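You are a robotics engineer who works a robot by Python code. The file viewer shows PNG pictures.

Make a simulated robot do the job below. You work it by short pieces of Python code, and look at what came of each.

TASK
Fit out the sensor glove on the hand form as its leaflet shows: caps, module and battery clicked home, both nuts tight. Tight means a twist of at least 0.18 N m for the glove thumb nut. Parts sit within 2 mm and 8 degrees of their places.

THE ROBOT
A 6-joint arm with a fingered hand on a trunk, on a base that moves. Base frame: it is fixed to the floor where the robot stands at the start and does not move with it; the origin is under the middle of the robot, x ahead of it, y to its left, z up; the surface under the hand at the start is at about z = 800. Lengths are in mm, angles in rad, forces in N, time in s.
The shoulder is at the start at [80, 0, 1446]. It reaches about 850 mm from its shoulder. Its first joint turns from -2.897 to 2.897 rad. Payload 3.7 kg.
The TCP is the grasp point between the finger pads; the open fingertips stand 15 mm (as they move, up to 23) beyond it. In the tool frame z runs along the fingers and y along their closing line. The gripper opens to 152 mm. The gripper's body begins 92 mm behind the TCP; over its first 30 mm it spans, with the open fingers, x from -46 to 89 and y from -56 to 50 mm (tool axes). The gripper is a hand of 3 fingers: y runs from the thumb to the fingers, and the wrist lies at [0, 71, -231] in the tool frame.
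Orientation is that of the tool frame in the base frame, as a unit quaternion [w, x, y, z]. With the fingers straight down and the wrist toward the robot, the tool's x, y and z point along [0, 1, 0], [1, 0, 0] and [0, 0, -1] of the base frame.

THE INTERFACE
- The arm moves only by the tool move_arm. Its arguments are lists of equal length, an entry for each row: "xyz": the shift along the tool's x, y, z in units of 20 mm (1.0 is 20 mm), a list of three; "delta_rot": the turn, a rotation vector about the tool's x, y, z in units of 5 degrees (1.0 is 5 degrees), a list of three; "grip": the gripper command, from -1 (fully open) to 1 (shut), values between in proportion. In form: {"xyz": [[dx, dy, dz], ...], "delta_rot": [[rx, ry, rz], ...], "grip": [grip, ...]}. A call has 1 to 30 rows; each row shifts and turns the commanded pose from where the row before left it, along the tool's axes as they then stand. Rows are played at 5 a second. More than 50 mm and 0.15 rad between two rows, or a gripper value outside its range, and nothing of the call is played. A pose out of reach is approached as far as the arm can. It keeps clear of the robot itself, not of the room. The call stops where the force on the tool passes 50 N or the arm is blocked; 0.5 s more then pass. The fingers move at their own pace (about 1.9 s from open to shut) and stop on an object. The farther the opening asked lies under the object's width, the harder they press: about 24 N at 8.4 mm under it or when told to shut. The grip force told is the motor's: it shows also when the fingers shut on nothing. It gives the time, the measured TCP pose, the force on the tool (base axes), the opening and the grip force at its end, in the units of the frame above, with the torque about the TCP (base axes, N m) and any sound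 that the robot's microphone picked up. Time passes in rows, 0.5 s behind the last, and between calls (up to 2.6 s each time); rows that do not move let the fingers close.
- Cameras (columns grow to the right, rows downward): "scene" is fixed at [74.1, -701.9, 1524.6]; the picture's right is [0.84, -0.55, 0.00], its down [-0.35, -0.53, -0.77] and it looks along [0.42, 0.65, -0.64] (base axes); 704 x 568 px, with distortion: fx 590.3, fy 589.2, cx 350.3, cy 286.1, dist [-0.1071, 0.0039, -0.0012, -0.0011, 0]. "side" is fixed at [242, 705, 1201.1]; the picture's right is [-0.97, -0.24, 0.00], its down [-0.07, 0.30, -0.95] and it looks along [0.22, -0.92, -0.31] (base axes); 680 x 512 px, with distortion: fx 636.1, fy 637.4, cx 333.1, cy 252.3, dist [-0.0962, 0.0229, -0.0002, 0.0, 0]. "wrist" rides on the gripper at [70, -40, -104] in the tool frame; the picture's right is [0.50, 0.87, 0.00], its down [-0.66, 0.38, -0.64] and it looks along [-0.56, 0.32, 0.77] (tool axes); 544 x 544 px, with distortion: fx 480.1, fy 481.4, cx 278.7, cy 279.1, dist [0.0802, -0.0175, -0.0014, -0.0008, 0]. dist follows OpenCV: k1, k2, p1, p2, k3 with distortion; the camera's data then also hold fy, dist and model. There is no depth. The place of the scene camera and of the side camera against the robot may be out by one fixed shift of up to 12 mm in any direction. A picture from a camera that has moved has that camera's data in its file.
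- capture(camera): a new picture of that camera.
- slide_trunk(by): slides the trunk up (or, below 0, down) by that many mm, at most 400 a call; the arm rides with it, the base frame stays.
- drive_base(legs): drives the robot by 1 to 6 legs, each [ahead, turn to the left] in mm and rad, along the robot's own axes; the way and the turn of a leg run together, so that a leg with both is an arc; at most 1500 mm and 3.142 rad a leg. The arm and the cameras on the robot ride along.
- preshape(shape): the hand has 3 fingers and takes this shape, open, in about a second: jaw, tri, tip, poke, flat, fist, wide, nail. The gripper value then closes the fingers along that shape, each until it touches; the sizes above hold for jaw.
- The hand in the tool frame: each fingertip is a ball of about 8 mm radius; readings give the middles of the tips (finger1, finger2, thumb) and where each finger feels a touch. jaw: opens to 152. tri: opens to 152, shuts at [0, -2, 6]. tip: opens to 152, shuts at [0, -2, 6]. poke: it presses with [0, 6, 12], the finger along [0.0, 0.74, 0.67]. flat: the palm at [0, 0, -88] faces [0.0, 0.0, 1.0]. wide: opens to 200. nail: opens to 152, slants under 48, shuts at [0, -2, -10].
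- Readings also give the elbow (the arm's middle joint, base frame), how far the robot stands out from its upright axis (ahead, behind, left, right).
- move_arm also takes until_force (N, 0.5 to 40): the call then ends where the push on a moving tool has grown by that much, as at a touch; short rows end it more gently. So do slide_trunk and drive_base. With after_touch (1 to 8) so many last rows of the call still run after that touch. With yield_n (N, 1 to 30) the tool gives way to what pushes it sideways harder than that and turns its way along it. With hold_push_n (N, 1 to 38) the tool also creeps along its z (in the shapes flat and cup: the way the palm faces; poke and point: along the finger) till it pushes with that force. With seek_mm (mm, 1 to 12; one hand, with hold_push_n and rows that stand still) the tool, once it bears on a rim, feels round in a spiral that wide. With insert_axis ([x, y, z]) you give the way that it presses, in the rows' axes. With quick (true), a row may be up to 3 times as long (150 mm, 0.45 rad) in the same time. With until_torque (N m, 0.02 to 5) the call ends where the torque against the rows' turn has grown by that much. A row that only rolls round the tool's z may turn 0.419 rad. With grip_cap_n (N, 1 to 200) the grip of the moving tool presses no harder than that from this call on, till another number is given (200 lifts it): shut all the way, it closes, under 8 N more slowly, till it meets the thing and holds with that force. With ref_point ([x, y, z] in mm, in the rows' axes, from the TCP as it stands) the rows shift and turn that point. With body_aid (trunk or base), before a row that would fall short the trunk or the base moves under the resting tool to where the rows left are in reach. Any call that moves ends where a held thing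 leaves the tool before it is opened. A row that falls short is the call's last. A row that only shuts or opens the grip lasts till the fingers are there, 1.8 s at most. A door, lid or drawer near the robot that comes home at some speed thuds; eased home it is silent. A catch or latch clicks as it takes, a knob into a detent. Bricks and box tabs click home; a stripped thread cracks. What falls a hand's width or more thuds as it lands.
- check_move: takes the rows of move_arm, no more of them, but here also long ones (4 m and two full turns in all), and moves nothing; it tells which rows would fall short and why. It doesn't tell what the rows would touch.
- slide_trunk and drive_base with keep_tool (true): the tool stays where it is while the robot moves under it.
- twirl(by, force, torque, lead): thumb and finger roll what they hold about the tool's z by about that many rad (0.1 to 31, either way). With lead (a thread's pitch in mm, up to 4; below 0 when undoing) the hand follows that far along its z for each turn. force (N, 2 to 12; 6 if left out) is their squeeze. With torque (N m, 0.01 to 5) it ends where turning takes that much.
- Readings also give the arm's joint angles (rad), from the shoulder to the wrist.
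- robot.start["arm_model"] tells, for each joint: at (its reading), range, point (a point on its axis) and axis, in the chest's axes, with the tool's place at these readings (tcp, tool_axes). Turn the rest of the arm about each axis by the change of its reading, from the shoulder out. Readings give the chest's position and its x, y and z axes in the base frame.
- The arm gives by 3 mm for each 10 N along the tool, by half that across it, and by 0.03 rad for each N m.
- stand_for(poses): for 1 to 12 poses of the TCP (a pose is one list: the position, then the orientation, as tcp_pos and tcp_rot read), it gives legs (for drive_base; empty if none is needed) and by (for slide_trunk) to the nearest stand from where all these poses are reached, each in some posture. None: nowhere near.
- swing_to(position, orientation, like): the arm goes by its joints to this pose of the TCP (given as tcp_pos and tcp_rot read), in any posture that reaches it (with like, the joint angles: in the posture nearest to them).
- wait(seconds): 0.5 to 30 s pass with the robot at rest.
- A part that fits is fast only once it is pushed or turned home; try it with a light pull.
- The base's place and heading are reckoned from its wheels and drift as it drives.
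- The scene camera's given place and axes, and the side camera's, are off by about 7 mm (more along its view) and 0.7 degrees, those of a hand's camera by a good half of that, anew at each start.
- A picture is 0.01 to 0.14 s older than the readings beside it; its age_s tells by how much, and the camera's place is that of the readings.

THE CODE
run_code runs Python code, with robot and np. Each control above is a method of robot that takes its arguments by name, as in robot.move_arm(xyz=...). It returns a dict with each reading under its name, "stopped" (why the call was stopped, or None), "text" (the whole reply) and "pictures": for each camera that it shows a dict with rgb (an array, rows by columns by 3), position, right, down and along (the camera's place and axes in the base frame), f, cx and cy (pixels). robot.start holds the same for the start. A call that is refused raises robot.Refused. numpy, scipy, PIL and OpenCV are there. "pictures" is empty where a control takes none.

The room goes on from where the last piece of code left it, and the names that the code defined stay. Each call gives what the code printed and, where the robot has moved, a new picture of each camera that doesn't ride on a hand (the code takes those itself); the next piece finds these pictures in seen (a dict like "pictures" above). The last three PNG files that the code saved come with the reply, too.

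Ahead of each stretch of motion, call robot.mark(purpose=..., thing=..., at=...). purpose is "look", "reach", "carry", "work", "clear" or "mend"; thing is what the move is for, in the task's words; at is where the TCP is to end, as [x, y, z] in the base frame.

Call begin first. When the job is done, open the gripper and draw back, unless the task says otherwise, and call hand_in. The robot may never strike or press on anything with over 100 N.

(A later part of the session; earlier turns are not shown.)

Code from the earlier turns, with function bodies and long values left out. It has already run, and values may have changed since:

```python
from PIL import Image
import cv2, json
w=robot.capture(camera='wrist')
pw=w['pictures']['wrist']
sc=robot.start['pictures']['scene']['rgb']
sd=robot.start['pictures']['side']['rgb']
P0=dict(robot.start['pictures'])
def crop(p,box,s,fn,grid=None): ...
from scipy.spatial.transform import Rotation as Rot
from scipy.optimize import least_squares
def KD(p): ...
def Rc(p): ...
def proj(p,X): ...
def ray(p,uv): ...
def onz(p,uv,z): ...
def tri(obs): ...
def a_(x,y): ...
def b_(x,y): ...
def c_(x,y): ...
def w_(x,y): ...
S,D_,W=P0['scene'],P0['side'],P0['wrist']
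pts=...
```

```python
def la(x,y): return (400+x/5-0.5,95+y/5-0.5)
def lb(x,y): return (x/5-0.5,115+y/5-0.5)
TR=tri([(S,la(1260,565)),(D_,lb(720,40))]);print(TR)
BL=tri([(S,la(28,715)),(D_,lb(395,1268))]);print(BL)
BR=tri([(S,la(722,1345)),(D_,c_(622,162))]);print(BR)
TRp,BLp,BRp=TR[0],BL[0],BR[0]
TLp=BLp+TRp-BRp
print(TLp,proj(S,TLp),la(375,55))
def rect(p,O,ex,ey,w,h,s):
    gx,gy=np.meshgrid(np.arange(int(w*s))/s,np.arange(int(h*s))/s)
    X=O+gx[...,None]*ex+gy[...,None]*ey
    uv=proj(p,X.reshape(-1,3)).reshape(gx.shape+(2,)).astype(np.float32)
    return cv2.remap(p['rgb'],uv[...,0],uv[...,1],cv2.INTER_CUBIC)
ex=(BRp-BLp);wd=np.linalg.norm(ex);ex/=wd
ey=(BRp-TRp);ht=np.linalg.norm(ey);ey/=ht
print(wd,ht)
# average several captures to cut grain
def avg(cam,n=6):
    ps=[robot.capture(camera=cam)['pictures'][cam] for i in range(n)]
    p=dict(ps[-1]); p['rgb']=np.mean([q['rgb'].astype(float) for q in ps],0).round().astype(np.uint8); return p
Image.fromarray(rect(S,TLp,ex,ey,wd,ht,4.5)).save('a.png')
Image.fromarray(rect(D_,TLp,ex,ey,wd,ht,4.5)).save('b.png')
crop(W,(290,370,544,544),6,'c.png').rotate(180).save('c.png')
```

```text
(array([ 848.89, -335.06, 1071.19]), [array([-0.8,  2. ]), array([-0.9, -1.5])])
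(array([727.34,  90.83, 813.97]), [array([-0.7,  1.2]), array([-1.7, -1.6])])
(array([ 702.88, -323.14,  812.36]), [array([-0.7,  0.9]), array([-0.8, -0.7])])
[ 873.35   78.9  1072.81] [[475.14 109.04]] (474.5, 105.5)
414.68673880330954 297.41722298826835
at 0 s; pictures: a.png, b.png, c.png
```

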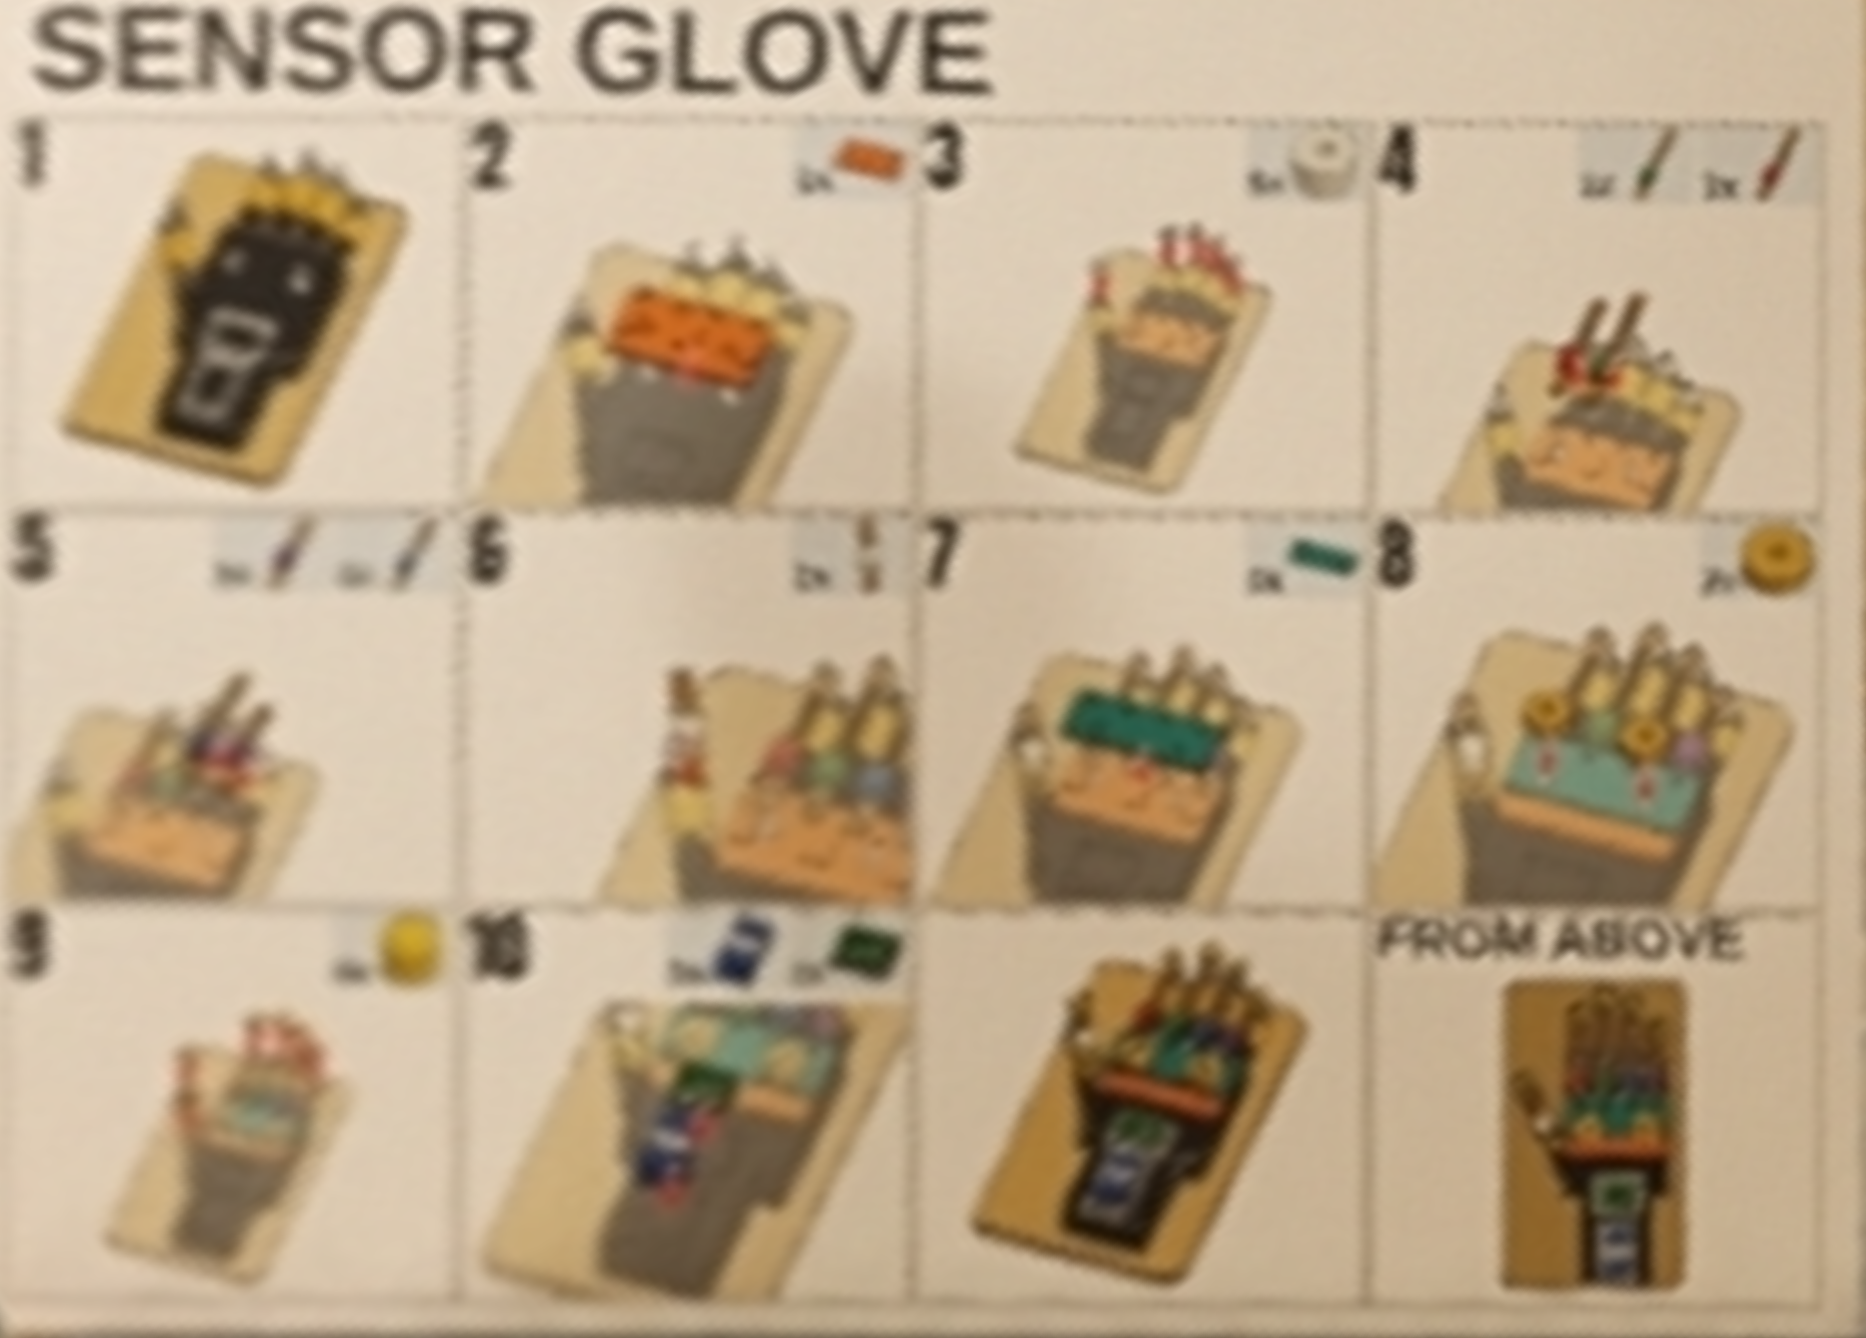

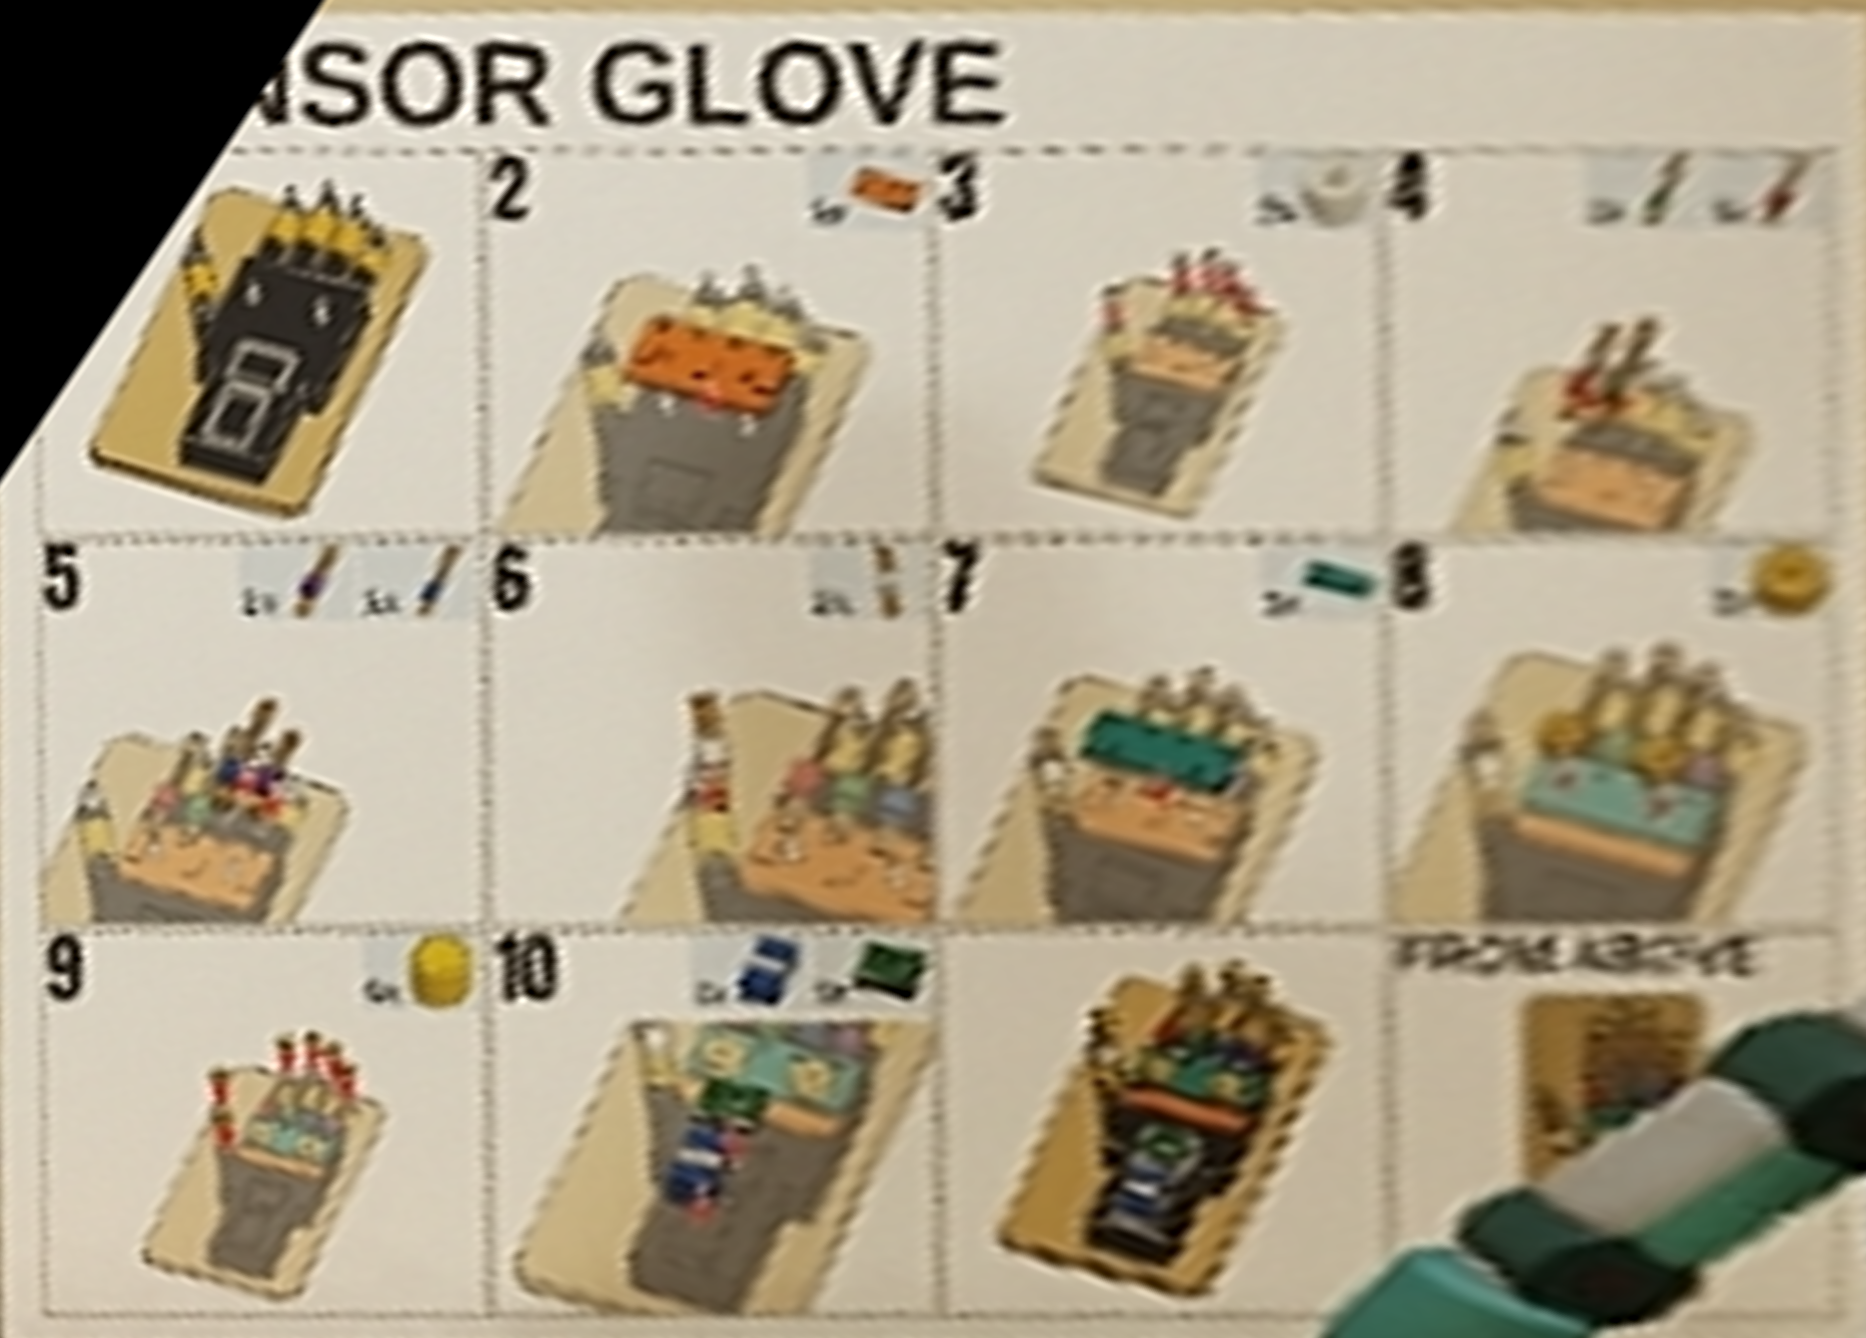

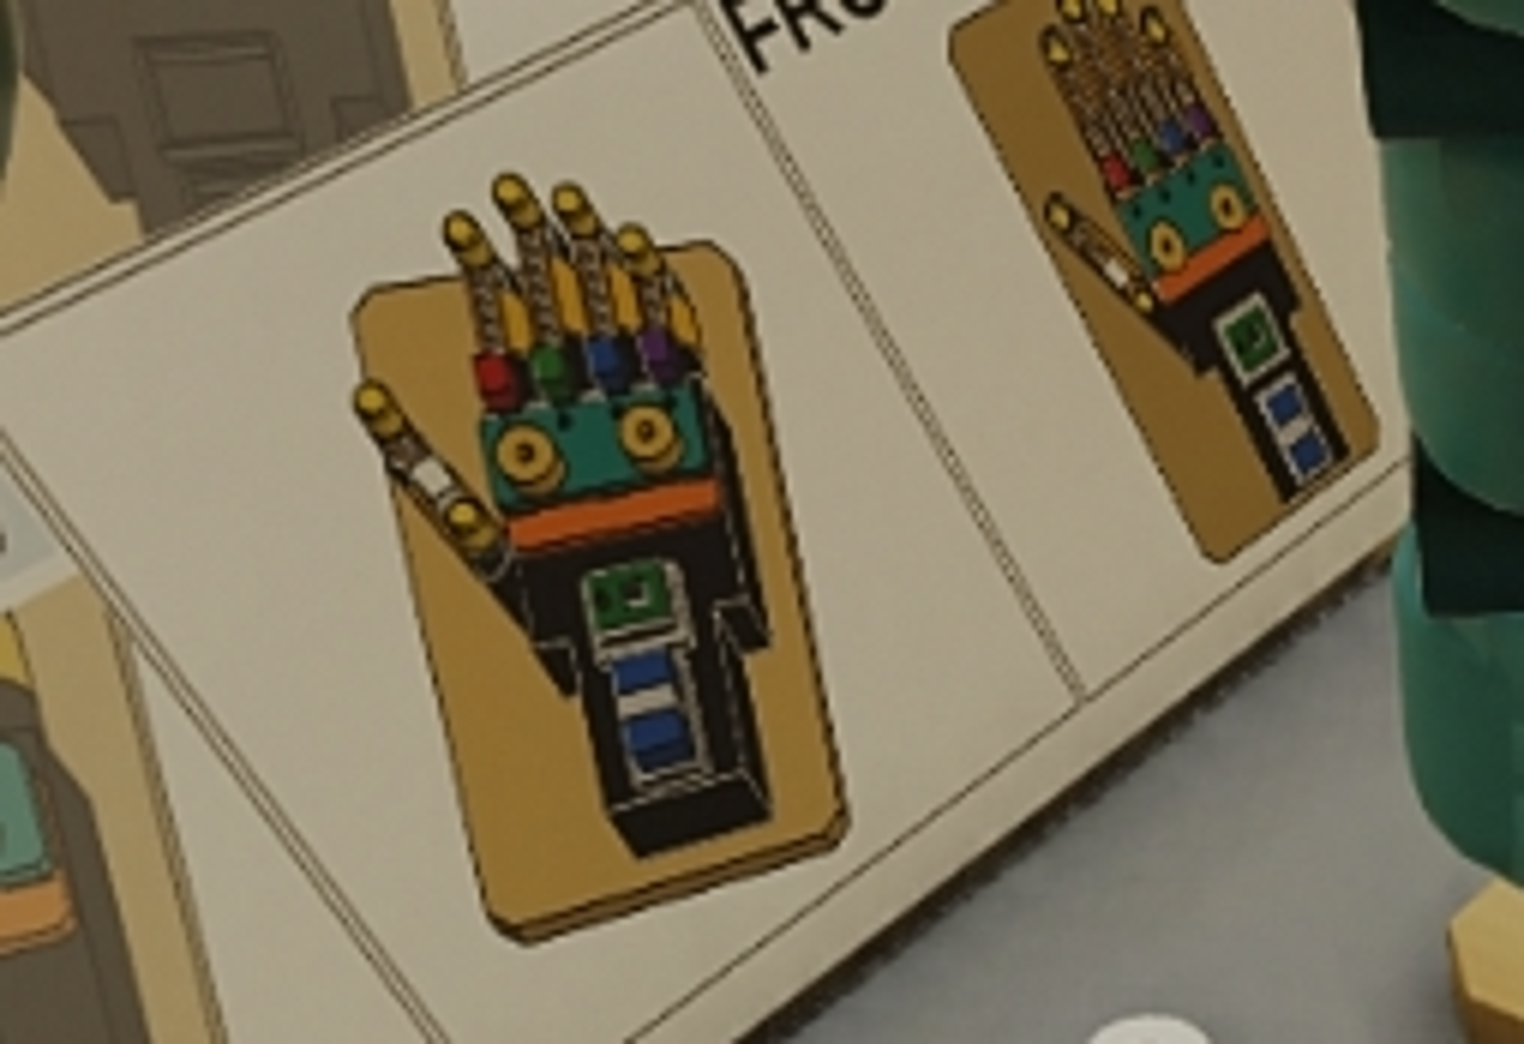

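```python
AM=robot.start['arm_model']
q0=np.array(AM['at']); JP=np.array(AM['point']); JA=np.array(AM['axis']); JR=np.array(AM['range'])
T0=np.eye(4); T0[:3,:3]=np.array(AM['tool_axes']).T; T0[:3,3]=AM['tcp']
def fk(q,chest=np.array([0,0,1446.])):
    T=np.eye(4)
    for i in range(7):
        if np.linalg.norm(JA[i])<0.5: continue
        R=Rot.from_rotvec(JA[i]/np.linalg.norm(JA[i])*(q[i]-q0[i])).as_matrix()
        A=np.eye(4);A[:3,:3]=R;A[:3,3]=JP[i]-R@JP[i]
        T=T@A
    T=T@T0; T[:3,3]+=chest; return T
RD=np.array([[0,1,0],[1,0,0],[0,0,-1.]]).T
def Ryaw(deg): return Rot.from_euler('z',deg,degrees=True).as_matrix()@RD
idx=[0,1,3,4,5,6]
def ik(p,R,qi,chest=np.array([0,0,1446.])):
    def f(x):
        q=np.zeros(7);q[idx]=x;T=fk(q,chest)
        return np.r_[(T[:3,3]-p)/200,Rot.from_matrix(T[:3,:3]@R.T).as_rotvec()]
    r=least_squares(f,np.array(qi)[idx],method='lm')
    q=np.zeros(7);q[idx]=r.x; return q,np.linalg.norm(r.fun)
def margin(q): return np.min(np.minimum(q[idx]-JR[idx,0],JR[idx,1]-q[idx]))
for name,p in [('orange',(662,68,815)),('palm',(520,-280,865)),('tips',(620,-285,870)),('near',(380,-130,812)),('sp5',(745,-370,812)),('cap5',(400,120,812))]:
    print(name)
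    for sgn in (1,-1):
        q=q0.copy()
        for y in range(0,211,30):
            q,e=ik(np.array(p),Ryaw(sgn*y),q)
            print('  ',sgn*y,q[idx],round(e,3),round(margin(q),2))
```

```text
orange
   0 [-0.11  0.86  0.24  0.07 -1.42  0.08] 0.554 0.2
   30 [-0.15  0.86  0.24 -0.23 -1.39 -0.29] 0.542 0.2
   60 [-0.19  0.85  0.24 -0.51 -1.27 -0.64] 0.49 0.2
   90 [-0.21  0.83  0.24 -0.73 -1.07 -0.98] 0.409 0.2
   120 [-0.21  0.8   0.24 -0.89 -0.81 -1.31] 0.317 0.2
   150 [-0.18  0.79  0.24 -0.91 -0.51 -1.73] 0.236 0.2
   180 [-0.13  0.78  0.24 -0.33 -0.24 -2.72] 0.194 0.2
   210 [-0.07  0.78  0.24  0.8  -0.37 -4.26] 0.211 -1.25
   0 [-0.11  0.86  0.24  0.07 -1.42  0.08] 0.554 0.2
   -30 [-0.06  0.86  0.24  0.36 -1.35  0.45] 0.523 0.2
   -60 [-0.03  0.84  0.24  0.62 -1.19  0.8 ] 0.457 0.2
   -90 [-0.02  0.82  0.24  0.81 -0.96  1.12] 0.368 0.2
   -120 [-0.03  0.8   0.24  0.92 -0.68  1.48] 0.278 0.2
   -150 [-0.07  0.78  0.24  0.8  -0.37  2.03] 0.211 0.2
   -180 [-0.13  0.78  0.24  2.81  0.24  0.42] 0.194 0.05
   -210 [-0.18  0.79  0.24  2.23  0.51  1.41] 0.236 0.2
palm
   0 [ 0.51  0.9   0.24 -0.32 -1.59 -0.43] 0.242 0.2
   30 [ 0.46  0.89  0.24 -0.56 -1.44 -0.81] 0.175 0.2
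   60 [ 0.44  0.87  0.24 -0.74 -1.22 -1.17] 0.08 0.2
   90 [ 0.44  0.71  0.54 -0.74 -1.04 -1.7 ] 0.0 0.5
   120 [ 0.5   0.55  0.86 -0.47 -0.84 -2.38] 0.0 0.63
   150 [ 0.57  0.51  0.93  0.05 -0.74 -3.21] 0.0 -0.21
   180 [ 0.65  0.56  0.83  0.53 -0.88 -4.03] 0.0 -1.02
   210 [ 0.69  0.77  0.41  0.77 -1.05 -4.71] 0.0 -1.71
   0 [ 0.51  0.9   0.24 -0.32 -1.59 -0.43] 0.242 0.2
   -30 [ 0.56  0.91  0.24 -0.02 -1.65 -0.03] 0.268 0.2
   -60 [ 0.62  0.9   0.24  0.27 -1.6   0.37] 0.249 0.2
   -90 [ 0.67  0.89  0.24  0.53 -1.47  0.75] 0.189 0.2
   -120 [ 0.7   0.87  0.24  0.72 -1.26  1.11] 0.097 0.2
   -150 [ 0.69  0.77  0.41  0.77 -1.05  1.58] 0.0 0.38
   -180 [ 0.65  0.56  0.83  0.53 -0.88  2.26] 0.0 0.74
   -210 [ 0.57  0.51  0.93  0.05 -0.74  3.07] 0.0 -0.07
tips
   0 [ 0.44  0.95  0.24 -0.28 -1.47 -0.37] 0.505 0.2
   30 [ 0.41  0.93  0.24 -0.54 -1.33 -0.74] 0.444 0.2
   60 [ 0.39  0.91  0.24 -0.74 -1.12 -1.1 ] 0.355 0.2
   90 [ 0.39  0.9   0.24 -0.84 -0.84 -1.47] 0.256 0.2
   120 [ 0.43  0.88  0.24 -0.75 -0.54 -1.98] 0.173 0.2
   150 [ 0.48  0.88  0.24 -0.08 -0.34 -3.04] 0.137 -0.03
   180 [ 0.54  0.88  0.24  0.7  -0.5  -4.2 ] 0.164 -1.2
   210 [ 0.57  0.89  0.24  0.84 -0.8  -4.75] 0.242 -1.75
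   0 [ 0.44  0.95  0.24 -0.28 -1.47 -0.37] 0.505 0.2
   -30 [ 0.49  0.95  0.24  0.02 -1.52  0.03] 0.525 0.2
   -60 [ 0.53  0.95  0.24  0.32 -1.46  0.42] 0.499 0.2
   -90 [ 0.57  0.93  0.24  0.57 -1.3   0.8 ] 0.433 0.2
   -120 [ 0.58  0.91  0.24  0.76 -1.08  1.15] 0.34 0.2
   -150 [ 0.57  0.89  0.24  0.84 -0.8   1.53] 0.242 0.2
   -180 [ 0.54  0.88  0.24  0.7  -0.5   2.08] 0.164 0.2
   -210 [ 0.48  0.88  0.24 -0.08 -0.34  3.25] 0.137 -0.25
near
   0 [ 0.34  0.34  1.01 -0.24 -2.   -0.36] 0.0 0.0
   30 [ 0.26  0.26  1.12 -0.49 -1.88 -0.81] 0.0 0.12
   60 [ 0.2   0.16  1.27 -0.66 -1.66 -1.23] 0.0 0.34
   90 [ 0.19  0.04  1.42 -0.7  -1.36 -1.65] 0.0 0.65
   120 [ 0.25 -0.05  1.53 -0.57 -1.02 -2.16] 0.0 0.84
   150 [ 0.38 -0.1   1.58 -0.13 -0.78 -2.93] 0.0 0.07
   180 [ 0.52 -0.08  1.56  0.42 -0.89 -3.83] 0.0 -0.82
   210 [ 0.61 -0.    1.47  0.67 -1.21 -4.43] 0.0 -1.43
   0 [ 0.34  0.34  1.01 -0.24 -2.   -0.36] 0.0 0.0
   -30 [ 0.43  0.35  0.98  0.07 -2.03  0.1 ] 0.0 -0.02
   -60 [ 0.52  0.31  1.05  0.36 -1.96  0.56] 0.0 0.04
   -90 [ 0.59  0.22  1.18  0.58 -1.8   1.  ] 0.0 0.21
   -120 [ 0.63  0.11  1.34  0.69 -1.54  1.41] 0.0 0.47
   -150 [ 0.61 -0.    1.47  0.67 -1.21  1.85] 0.0 0.8
   -180 [ 0.52 -0.08  1.56  0.42 -0.89  2.46] 0.0 0.55
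   -210 [ 0.38 -0.1   1.58 -0.13 -0.78  3.35] 0.0 -0.35
sp5
   0 [ 0.48  0.92  0.24 -0.31 -1.14 -0.34] 1.107 0.2
   30 [ 0.46  0.91  0.24 -0.6  -1.01 -0.67] 1.055 0.2
   60 [ 0.45  0.89  0.24 -0.84 -0.81 -0.97] 0.982 0.2
   90 [ 0.46  0.87  0.24 -1.03 -0.57 -1.26] 0.907 0.2
   120 [ 0.48  0.86  0.24 -1.11 -0.31 -1.61] 0.85 0.2
   150 [ 0.51  0.86  0.24 -0.1  -0.08 -3.03] 0.828 -0.02
   180 [ 0.53  0.86  0.24  1.1  -0.29 -4.64] 0.848 -1.64
   210 [ 0.55  0.87  0.24  1.04 -0.56 -5.  ] 0.903 -2.0
   0 [ 0.48  0.92  0.24 -0.31 -1.14 -0.34] 1.107 0.2
   -30 [ 0.51  0.92  0.24  0.01 -1.19  0.01] 1.126 0.2
   -60 [ 0.54  0.92  0.24  0.33 -1.14  0.36] 1.105 0.2
   -90 [ 0.56  0.9   0.24  0.61 -1.    0.69] 1.051 0.2
   -120 [ 0.56  0.89  0.24  0.85 -0.8   0.99] 0.977 0.2
   -150 [ 0.55  0.87  0.24  1.04 -0.56  1.28] 0.903 0.2
   -180 [ 0.53  0.86  0.24  1.1  -0.29  1.64] 0.848 0.2
   -210 [ 0.51  0.86  0.24 -0.1  -0.08  3.25] 0.828 -0.25
cap5
   0 [-0.3   0.4   0.9   0.21 -1.97  0.31] 0.0 0.04
   30 [-0.39  0.41  0.88 -0.1  -1.99 -0.14] 0.0 0.02
   60 [-0.47  0.36  0.97 -0.38 -1.92 -0.6 ] 0.0 0.09
   90 [-0.54  0.26  1.12 -0.6  -1.75 -1.03] 0.0 0.25
   120 [-0.57  0.14  1.29 -0.7  -1.49 -1.45] 0.0 0.51
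   150 [-0.54  0.03  1.43 -0.66 -1.17 -1.9 ] 0.0 0.84
   180 [-0.45 -0.04  1.52 -0.38 -0.86 -2.54] 0.0 0.47
   210 [-0.32 -0.06  1.53  0.19 -0.79 -3.43] 0.0 -0.43
   0 [-0.3   0.4   0.9   0.21 -1.97  0.31] 0.0 0.04
   -30 [-0.22  0.33  1.02  0.47 -1.87  0.76] 0.0 0.14
   -60 [-0.16  0.22  1.19  0.65 -1.67  1.19] 0.0 0.34
   -90 [-0.15  0.1   1.35  0.7  -1.38  1.61] 0.0 0.63
   -120 [-0.2  -0.    1.47  0.59 -1.04  2.1 ] 0.0 0.9
   -150 [-0.32 -0.06  1.53  0.19 -0.79  2.85] 0.0 0.15
   -180 [-0.45 -0.04  1.52 -0.38 -0.86  3.75] 0.0 -0.75
   -210 [-0.54  0.03  1.43 -0.66 -1.17  4.38] 0.0 -1.38
at 0 s; pictures: none, as the robot has not moved
```

```python
print('sp5',onz(S,b_(1377,245),815.5))
print('table edge',onz(S,[(228,283),(365,500),(142,147)],808))
print('leg',onz(S,(202,346),8), onz(S,(388,545),760))
print('base rim',[ (z,onz(S,[(160,470),(262,560),(72,505)],z).round()) for z in (200,260,320)])
im=S['rgb'].copy()
for (x,y) in [(0,0),(100,0),(-100,0),(0,100),(60,60)]:
    uv=proj(S,[(x,y,z) for z in range(200,1100,50)])
    cv2.polylines(im,[uv.astype(np.int32)],False,(255,0,0) if (x,y)==(0,0) else (0,255,255),1)
Image.fromarray(im).resize((1408,1136)).save('a.png')
def quat(R):
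    q=Rot.from_matrix(R).as_quat(); return [q[3],q[0],q[1],q[2]]
need=[((662,68,815),-183),((520,-280,865),-183),((620,-285,870),90),((380,-130,812),90),((750,-365,812),-170),((400,120,812),90),((422,55,812),-16),((530,-45,812),-97),((520,110,812),86),((676,-279,812),-150),((400,-270,865),90)]
print(robot.stand_for(poses=[list(map(float,p))+quat(Ryaw(y)) for p,y in need]))
```

```text
sp5 [ 776.69 -360.26  815.5 ]
table edge [[ 357.49  164.21  808.  ]
 [ 319.56 -362.08  808.  ]
 [ 400.04  844.69  808.  ]]
leg [444.45 848.25   8.  ] [ 323.53 -413.12  760.  ]
base rim [(200, array([[ 127.,  284.,  200.],
       [ 242.,  -74.,  200.],
       [-102.,  302.,  200.]])), (260, array([[ 124.,  240.,  260.],
       [ 234., -103.,  260.],
       [ -94.,  257.,  260.]])), (320, array([[ 122.,  195.,  320.],
       [ 227., -131.,  320.],
       [ -86.,  211.,  320.]]))]
{'stopped': None, 'text': 'legs: None\nby: None', 'legs': None, 'by': None, 'pictures': {}}
at 0 s; pictures: scene, side, a.png
```

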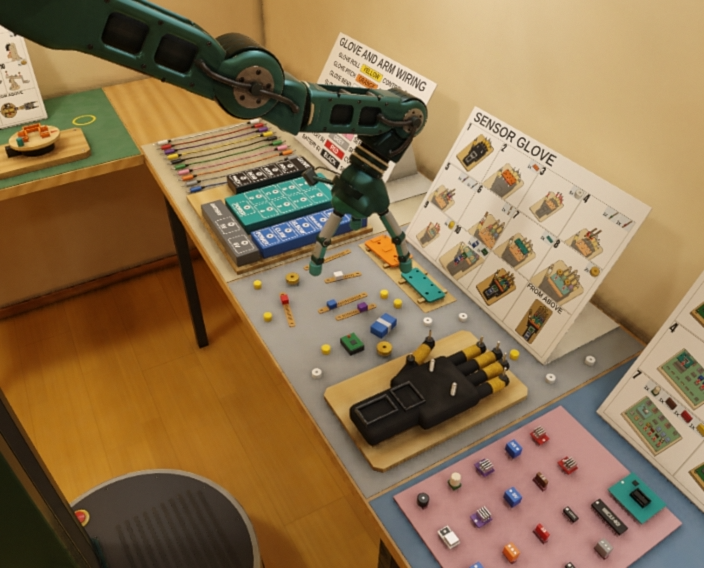

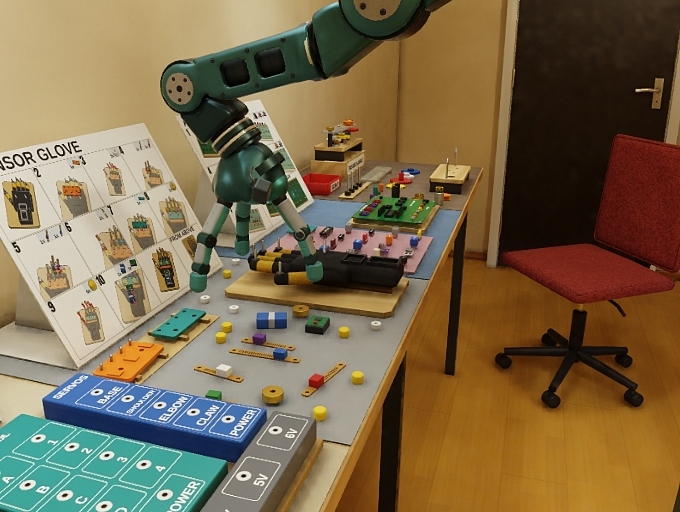

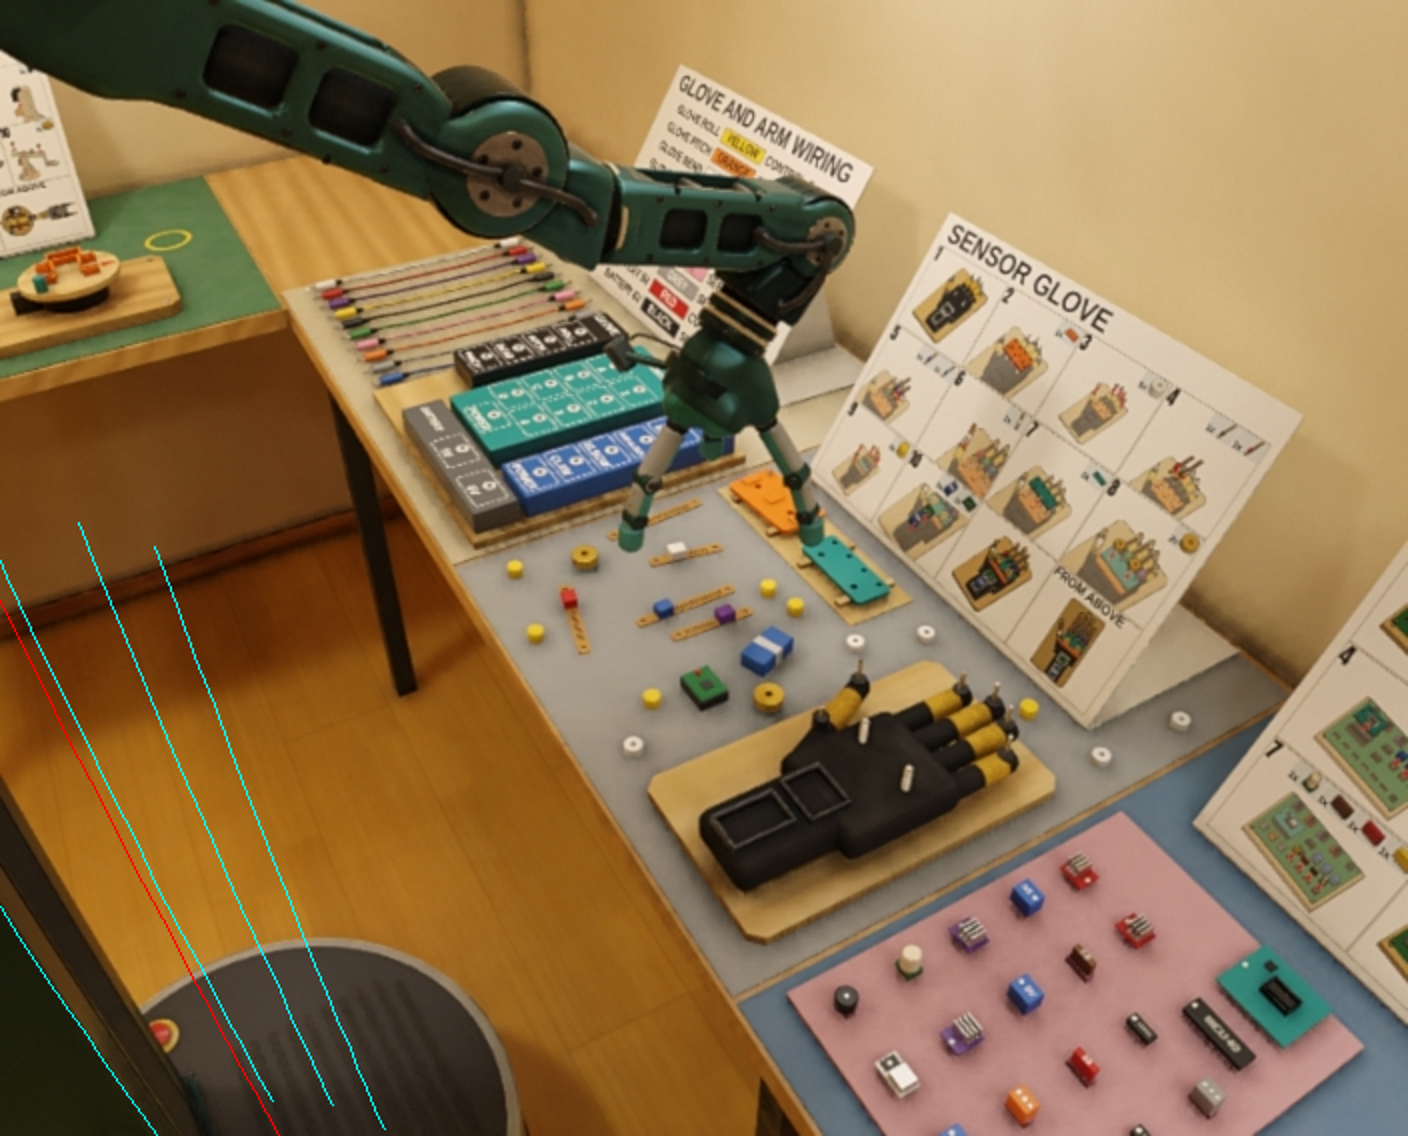

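```python
def ikc(p,R,base,h,sz,qi=None):
    # base xy, heading h, shoulder height sz
    Rh=Rot.from_euler('z',-h).as_matrix()
    pl=Rh@(np.array(p,float)-np.array([base[0],base[1],0])); Rl=Rh@R
    if qi is None:
        az=np.arctan2(pl[1],pl[0]-80); ps=np.arctan2(Rl[1,1],Rl[0,1]); d=(ps-az+np.pi)%(2*np.pi)-np.pi
        qi=np.array([-az,0.3,0,1.2,-0.7*np.sin(d),-1.4-0.5*np.cos(d),-d])
    return ik(pl,Rl,qi,np.array([0,0,sz]))
sites={'orange':(662,68,812),'teal':(657,-55,812),'palm':(520,-280,865),'palmhi':(520,-280,930),'tips':(620,-285,870),'sp3':(381,-131,810),'sp5':(777,-360,810),'cap5':(400,120,810),'red':(422,55,810),'batt':(400,-275,865),'cap4':(375,30,810)}
def rng(p,base,h,sz):
    out=[]
    sh=np.array(base)+80*np.array([np.cos(h),np.sin(h)])
    az=np.degrees(np.arctan2(p[1]-sh[1],p[0]-sh[0]))
    s=''
    for d in range(0,181,15):
        q,e=ikc(p,Ryaw(az+d),base,h,sz)
        s+='#' if (e<1e-4 and margin(q)>0.05 and q[3]>0.4) else '.'
        if d==120: q120=q
    return round(az),s,q120[idx]
for base,h,sz in [((160,-58),-0.7,1280),((160,-58),-0.7,1340),((160,-58),-0.7,1400),((185,-67),-0.7,1320)]:
    print(base,h,sz)
    for k,p in sites.items(): print('   %8s'%k,*rng(p,base,h,sz))
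```

```text
(160, -58) -0.7 1280
     orange 22 ......######. [-1.22  0.47  1.43 -0.64 -1.59 -2.07]
       teal 7 ......######. [-0.97  0.36  1.61 -0.64 -1.65 -2.1 ]
       palm -30 ........####. [-0.38  0.18  2.11 -0.71 -1.92 -2.28]
     palmhi -30 ............. [-0.38  0.31  2.23 -0.79 -2.11 -2.46]
       tips -24 .......#####. [-0.44  0.41  1.76 -0.66 -1.81 -2.23]
        sp3 -8 ........##... [-1.02 -0.43  2.46 -0.74 -1.88 -1.93]
        sp5 -24 ..........##. [-0.38  1.07  0.24 -0.73 -1.06 -1.7 ]
       cap5 52 .......#####. [-1.84 -0.05  2.15 -0.69 -1.81 -2.13]
        red 39 ........####. [-1.65 -0.13  2.24 -0.7  -1.82 -2.11]
       batt -43 .........#... [-0.24 -0.09  2.43 -0.76 -2.01 -2.27]
       cap4 42 ........####. [-1.78 -0.29  2.37 -0.72 -1.85 -2.04]
(160, -58) -0.7 1340
     orange 22 ....########. [-1.22  0.45  1.23 -0.65 -1.42 -1.94]
       teal 7 .....#######. [-0.97  0.33  1.42 -0.64 -1.48 -1.98]
       palm -30 .......#####. [-0.38  0.09  1.96 -0.67 -1.75 -2.13]
     palmhi -30 ........####. [-0.38  0.18  2.12 -0.71 -1.94 -2.29]
       tips -24 ......######. [-0.44  0.35  1.62 -0.64 -1.65 -2.1 ]
        sp3 -8 .......#####. [-1.02 -0.47  2.25 -0.7  -1.69 -1.76]
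        sp5 -24 ............. [-0.37  0.97  0.24 -0.78 -0.92 -1.59]
       cap5 52 ......######. [-1.84 -0.1   1.97 -0.66 -1.62 -1.98]
        red 39 .......#####. [-1.65 -0.18  2.05 -0.67 -1.64 -1.95]
       batt -43 ........####. [-0.24 -0.19  2.27 -0.7  -1.82 -2.08]
       cap4 42 .......#####. [-1.78 -0.33  2.17 -0.69 -1.66 -1.88]
(160, -58) -0.7 1400
     orange 22 ......######. [-1.22  0.48  0.94 -0.69 -1.22 -1.78]
       teal 7 ....########. [-0.97  0.35  1.17 -0.67 -1.29 -1.83]
       palm -30 ......######. [-0.38  0.05  1.78 -0.65 -1.57 -1.99]
     palmhi -30 .......#####. [-0.38  0.1   1.98 -0.67 -1.76 -2.14]
       tips -24 .....#######. [-0.44  0.32  1.43 -0.65 -1.48 -1.97]
        sp3 -8 ......######. [-1.02 -0.46  2.02 -0.7  -1.51 -1.62]
        sp5 -24 ............. [-0.37  0.87  0.24 -0.86 -0.8  -1.47]
       cap5 52 .....#######. [-1.84 -0.1   1.75 -0.67 -1.44 -1.84]
        red 39 .....#######. [-1.65 -0.19  1.83 -0.68 -1.46 -1.81]
       batt -43 .......#####. [-0.24 -0.23  2.07 -0.68 -1.63 -1.92]
       cap4 42 ......######. [-1.78 -0.34  1.94 -0.69 -1.48 -1.73]
(185, -67) -0.7 1320
     orange 24 .....#######. [-1.27  0.39  1.41 -0.64 -1.51 -2.01]
       teal 9 ......######. [-1.01  0.27  1.6  -0.64 -1.57 -2.03]
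       palm -31 ........####. [-0.38  0.05  2.11 -0.69 -1.83 -2.17]
     palmhi -31 .........###. [-0.38  0.16  2.25 -0.75 -2.03 -2.36]
       tips -24 .......#####. [-0.44  0.3   1.78 -0.66 -1.75 -2.16]
        sp3 -5 ........####. [-1.16 -0.54  2.36 -0.72 -1.78 -1.72]
        sp5 -24 .........###. [-0.38  0.99  0.24 -0.75 -1.02 -1.64]
       cap5 57 .......#####. [-1.94 -0.1   2.05 -0.67 -1.69 -2.02]
        red 45 .......#####. [-1.76 -0.21  2.15 -0.68 -1.7  -1.99]
       batt -45 ........####. [-0.23 -0.23  2.39 -0.73 -1.89 -2.11]
       cap4 49 .......#####. [-1.92 -0.36  2.26 -0.7  -1.72 -1.91]
at 0 s; pictures: none, as the robot has not moved
```

```python
sites['sp4']=(688,-350,810); sites['cap6']=(676,-279,810); sites['sp2']=(665,-162,810)
for base,h,sz in [((160,-58),-0.7,1446),((160,-58),-0.7,1480),((185,-67),-0.7,1446),((185,-67),-0.7,1480),((215,-60),-0.55,1460)]:
    print(base,h,sz)
    for k,p in sites.items(): print('   %8s'%k,*rng(p,base,h,sz))
```

```text
(160, -58) -0.7 1446
     orange 22 ........####. [-1.22  0.6   0.54 -0.79 -1.   -1.56]
       teal 7 ......######. [-0.97  0.4   0.9  -0.72 -1.13 -1.68]
       palm -30 .....#######. [-0.38  0.05  1.61 -0.66 -1.43 -1.88]
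     palmhi -30 ......######. [-0.38  0.06  1.84 -0.66 -1.63 -2.03]
       tips -24 ...#########. [-0.44  0.33  1.25 -0.66 -1.34 -1.86]
        sp3 -8 .....#######. [-1.02 -0.43  1.82 -0.71 -1.39 -1.51]
        sp5 -24 ............. [-0.36  0.8   0.24 -0.93 -0.71 -1.37]
       cap5 52 ....########. [-1.84 -0.08  1.55 -0.69 -1.3  -1.73]
        red 39 ....########. [-1.65 -0.17  1.63 -0.7  -1.32 -1.7 ]
       batt -43 ......######. [-0.24 -0.24  1.9  -0.68 -1.49 -1.81]
       cap4 42 ....########. [-1.78 -0.31  1.75 -0.7  -1.35 -1.62]
        sp4 -27 ............. [-0.34  0.76  0.24 -0.89 -0.82 -1.4 ]
       cap6 -20 .........###. [-0.48  0.74  0.24 -0.88 -0.88 -1.41]
        sp2 -7 .......#####. [-0.73  0.44  0.83 -0.74 -1.1  -1.66]
(160, -58) -0.7 1480
     orange 22 ..........##. [-1.21  0.68  0.24 -0.93 -0.81 -1.33]
       teal 7 ........####. [-0.97  0.5   0.57 -0.82 -0.96 -1.5 ]
       palm -30 ....########. [-0.38  0.06  1.47 -0.68 -1.33 -1.8 ]
     palmhi -30 ......######. [-0.38  0.05  1.73 -0.66 -1.53 -1.95]
       tips -24 .....#######. [-0.44  0.35  1.08 -0.69 -1.23 -1.77]
        sp3 -8 ...#########. [-1.02 -0.4   1.67 -0.73 -1.3  -1.43]
        sp5 -24 ............. [-0.35  0.76  0.24 -0.99 -0.65 -1.29]
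       cap5 52 ############. [-1.84 -0.05  1.38 -0.72 -1.2  -1.63]
        red 39 ..##########. [-1.65 -0.14  1.47 -0.72 -1.22 -1.61]
       batt -43 .....#######. [-0.24 -0.23  1.76 -0.69 -1.39 -1.73]
       cap4 42 ...#########. [-1.78 -0.28  1.59 -0.73 -1.25 -1.54]
        sp4 -27 ............. [-0.33  0.71  0.24 -0.95 -0.74 -1.32]
       cap6 -20 ............. [-0.47  0.68  0.24 -0.94 -0.8  -1.33]
        sp2 -7 .........###. [-0.73  0.59  0.39 -0.87 -0.9  -1.41]
(185, -67) -0.7 1446
     orange 24 .......#####. [-1.27  0.48  0.77 -0.74 -1.08 -1.64]
       teal 9 .....#######. [-1.01  0.31  1.05 -0.71 -1.18 -1.72]
       palm -31 .....#######. [-0.38 -0.03  1.7  -0.66 -1.45 -1.88]
     palmhi -31 .......#####. [-0.38 -0.01  1.93 -0.66 -1.65 -2.03]
       tips -24 ....########. [-0.44  0.24  1.38 -0.66 -1.38 -1.88]
        sp3 -5 .....#######. [-1.16 -0.5   1.86 -0.71 -1.43 -1.42]
        sp5 -24 ............. [-0.36  0.79  0.24 -0.92 -0.74 -1.38]
       cap5 57 ....########. [-1.94 -0.1   1.57 -0.69 -1.31 -1.72]
        red 45 ....########. [-1.76 -0.21  1.66 -0.7  -1.33 -1.68]
       batt -45 ......######. [-0.23 -0.31  1.96 -0.68 -1.5  -1.78]
       cap4 49 ....########. [-1.92 -0.34  1.77 -0.71 -1.36 -1.6 ]
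        sp4 -28 ..........##. [-0.34  0.75  0.24 -0.88 -0.86 -1.41]
       cap6 -20 .......#####. [-0.49  0.5   0.72 -0.75 -1.06 -1.62]
        sp2 -6 .....#######. [-0.75  0.33  1.01 -0.71 -1.16 -1.7 ]
(185, -67) -0.7 1480
     orange 24 .........###. [-1.26  0.67  0.24 -0.92 -0.84 -1.33]
       teal 9 .......#####. [-1.01  0.37  0.81 -0.77 -1.04 -1.58]
       palm -31 ....########. [-0.38 -0.02  1.56 -0.68 -1.35 -1.79]
     palmhi -31 ......######. [-0.38 -0.03  1.82 -0.66 -1.55 -1.95]
       tips -24 ...#########. [-0.44  0.26  1.22 -0.68 -1.27 -1.79]
        sp3 -5 ...#########. [-1.16 -0.46  1.7  -0.72 -1.34 -1.34]
        sp5 -24 ............. [-0.36  0.74  0.24 -0.98 -0.68 -1.3 ]
       cap5 57 ############. [-1.94 -0.07  1.4  -0.72 -1.21 -1.63]
        red 45 ..##########. [-1.76 -0.18  1.5  -0.72 -1.23 -1.6 ]
       batt -45 .....#######. [-0.23 -0.3   1.82 -0.69 -1.4  -1.7 ]
       cap4 49 ...#########. [-1.92 -0.31  1.61 -0.73 -1.26 -1.51]
        sp4 -28 ............. [-0.34  0.69  0.24 -0.94 -0.78 -1.32]
       cap6 -20 .........###. [-0.48  0.67  0.24 -0.93 -0.83 -1.33]
        sp2 -6 .......#####. [-0.75  0.4   0.74 -0.78 -1.02 -1.55]
(215, -60) -0.55 1460
     orange 24 ......######. [-1.13  0.33  0.97 -0.73 -1.13 -1.67]
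       teal 7 ...#########. [-0.85  0.19  1.17 -0.71 -1.19 -1.7 ]
       palm -37 .....#######. [-0.14 -0.09  1.71 -0.67 -1.42 -1.83]
     palmhi -37 ......######. [-0.14 -0.08  1.95 -0.66 -1.62 -1.98]
       tips -29 ....########. [-0.23  0.17  1.43 -0.66 -1.37 -1.86]
        sp3 -17 ....########. [-1.   -0.55  1.82 -0.68 -1.48 -1.21]
        sp5 -28 ............. [-0.17  0.76  0.24 -0.93 -0.75 -1.36]
       cap5 62 ....########. [-1.91 -0.19  1.59 -0.71 -1.29 -1.65]
        red 48 ....########. [-1.73 -0.3   1.68 -0.71 -1.31 -1.59]
       batt -56 .....#######. [ 0.09 -0.33  1.92 -0.69 -1.47 -1.72]
       cap4 55 ....########. [-1.97 -0.42  1.76 -0.72 -1.35 -1.47]
        sp4 -32 .........###. [-0.14  0.71  0.24 -0.9  -0.86 -1.38]
       cap6 -24 .......#####. [-0.28  0.4   0.84 -0.75 -1.08 -1.63]
        sp2 -9 ....########. [-0.57  0.22  1.11 -0.72 -1.17 -1.69]
at 0 s; pictures: none, as the robot has not moved
```

```python
from scipy.spatial.transform import Slerp
from scipy.interpolate import CubicSpline, PchipInterpolator
def Rq(q): return Rot.from_quat([q[1],q[2],q[3],q[0]]).as_matrix()
class St: pass
st=St(); st.r=robot.start; st.p=np.array(robot.start['tcp_pos'],float); st.R=Rq(robot.start['tcp_rot']); st.g=-1.0
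st.cp=st.p.copy(); st.cR=Ryaw(0)
def yaw_of(R): return np.degrees(np.arctan2(R[1,1],R[0,1]))
def g_of(gap): return float(np.clip(1-gap/76.,-1,1))
def upd(r,show=True):
    st.r=r; st.p=np.array(r['tcp_pos'],float); st.R=Rq(r['tcp_rot'])
    if show:
        tilt=Rot.from_matrix(st.R@Ryaw(yaw_of(st.R)).T).as_rotvec()
        print('t',r['time'],'p',st.p,'yaw %.2f'%yaw_of(st.R),'tilt',np.degrees(tilt[:2]),'| p-cmd',st.p-st.cp,'dR',np.degrees(Rot.from_matrix(st.R@st.cR.T).as_rotvec()))
        print('   F',r['force'],'M',r['moment'],'gap',r['finger_gap'],'ff',r['finger_force'],'stop',r['stopped'],'q',r['joint angles'],'chest',r['chest position'])
        print('   tips',r['fingertips'])
        known=('time','tcp_pos','tcp_rot','force','moment','finger_gap','finger_force','shape','fingertips','joint angles','elbow','trunk travel','robot x','stands out','chest ')
        for l in r['text'].split('\n'):
            if not l.startswith(known): print('   >>',l)
    return r
def rows_of(poses,gs):
    p,R=st.cp.copy(),st.cR.copy(); xyz=[];dr=[]
    for (pn,Rn) in poses:
        xyz.append((R.T@(pn-p)/20).tolist()); dr.append((np.degrees(Rot.from_matrix(R.T@Rn).as_rotvec())/5).tolist()); p,R=pn,Rn
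    return dict(xyz=xyz,delta_rot=dr,grip=[float(g) for g in gs])
def plan(wps,v=35,w=0.13,ease=True,nmin=2):
    # wps: list of (p,R,g); smooth curve through them from the commanded pose
    P=[st.cp]+[np.array(a[0],float) for a in wps]; Rs=[st.cR]+[a[1] for a in wps]; G=[st.g]+[a[2] for a in wps]
    d=[max(np.linalg.norm(P[i+1]-P[i])/v,np.linalg.norm(Rot.from_matrix(Rs[i].T@Rs[i+1]).as_rotvec())/w,1e-3) for i in range(len(wps))]
    s=np.r_[0,np.cumsum(d)]; fp=PchipInterpolator(s,np.array(P)); fr=Slerp(s,Rot.from_matrix(np.array(Rs)))
    n=max(nmin,int(np.ceil(s[-1]))+(2 if ease else 0))
    while True:
        wt=np.ones(n)
        if ease and n>=4: wt[0]=wt[-1]=0.35; wt[1]=wt[-2]=0.75
        u=np.clip(np.cumsum(wt)/wt.sum()*s[-1],0,s[-1])
        poses=[(fp(x),fr(x).as_matrix()) for x in u]; gs=np.interp(u,s,G)
        r=rows_of(poses,gs)
        if np.linalg.norm(r['xyz'],axis=1).max()*20<48 and np.radians(np.linalg.norm(r['delta_rot'],axis=1).max()*5)<0.147: break
        n+=1
    return poses,gs
def chk(poses,gs):
    r=rows_of(poses,gs); return robot.check_move(**r)['text']
def run(poses,gs,show=True,**kw):
    r=None
    for i in range(0,len(poses),30):
        r=robot.move_arm(**rows_of(poses[i:i+30],gs[i:i+30]),**kw)
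        st.cp,st.cR=poses[i:i+30][-1][0].copy(),poses[i:i+30][-1][1].copy(); st.g=float(gs[i:i+30][-1])
        upd(r,show and (i+30>=len(poses) or r['stopped'] is not None))
        if r['stopped'] is not None or np.linalg.norm(st.p-st.cp)>4:
            print('   !! resync'); st.cp=st.p.copy()
            if np.linalg.norm(Rot.from_matrix(st.R@st.cR.T).as_rotvec())>0.02: st.cR=st.R.copy()
            break
    return r
def go(wps,v=35,w=0.13,ease=True,nmin=2,check=True,**kw):
    poses,gs=plan(wps,v,w,ease,nmin)
    return run(poses,gs,**kw)
SH={}
def shot(name,cam='wrist',n=3):
    p=avg(cam,n); p['tp']=st.p.copy(); p['tR']=st.R.copy(); p['cp']=st.cp.copy(); p['cR']=st.cR.copy(); p['tips']=np.array(st.r['fingertips']); p['cam']=cam
    SH[name]=p; return p
shot('w0'); shot('s0','scene',6); shot('d0','side',6)
print(np.abs(SH['w0']['rgb'].astype(int)-pw['rgb']).mean(), SH['w0']['position'])
ps,gs=plan([((550,-20,930),Ryaw(60),-0.6)])
print(len(ps),chk(ps,gs))
```

```text
1.6294018526528258 [ 497.3   27.5 1027.4]
11 every row is in reach
fingertips at the last pose, as now bent (base frame): [[509.0, 52.0, 924.0], [635.0, -21.0, 924.0], [509.0, -93.0, 924.0]]
at 0 s; pictures: scene, side
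```

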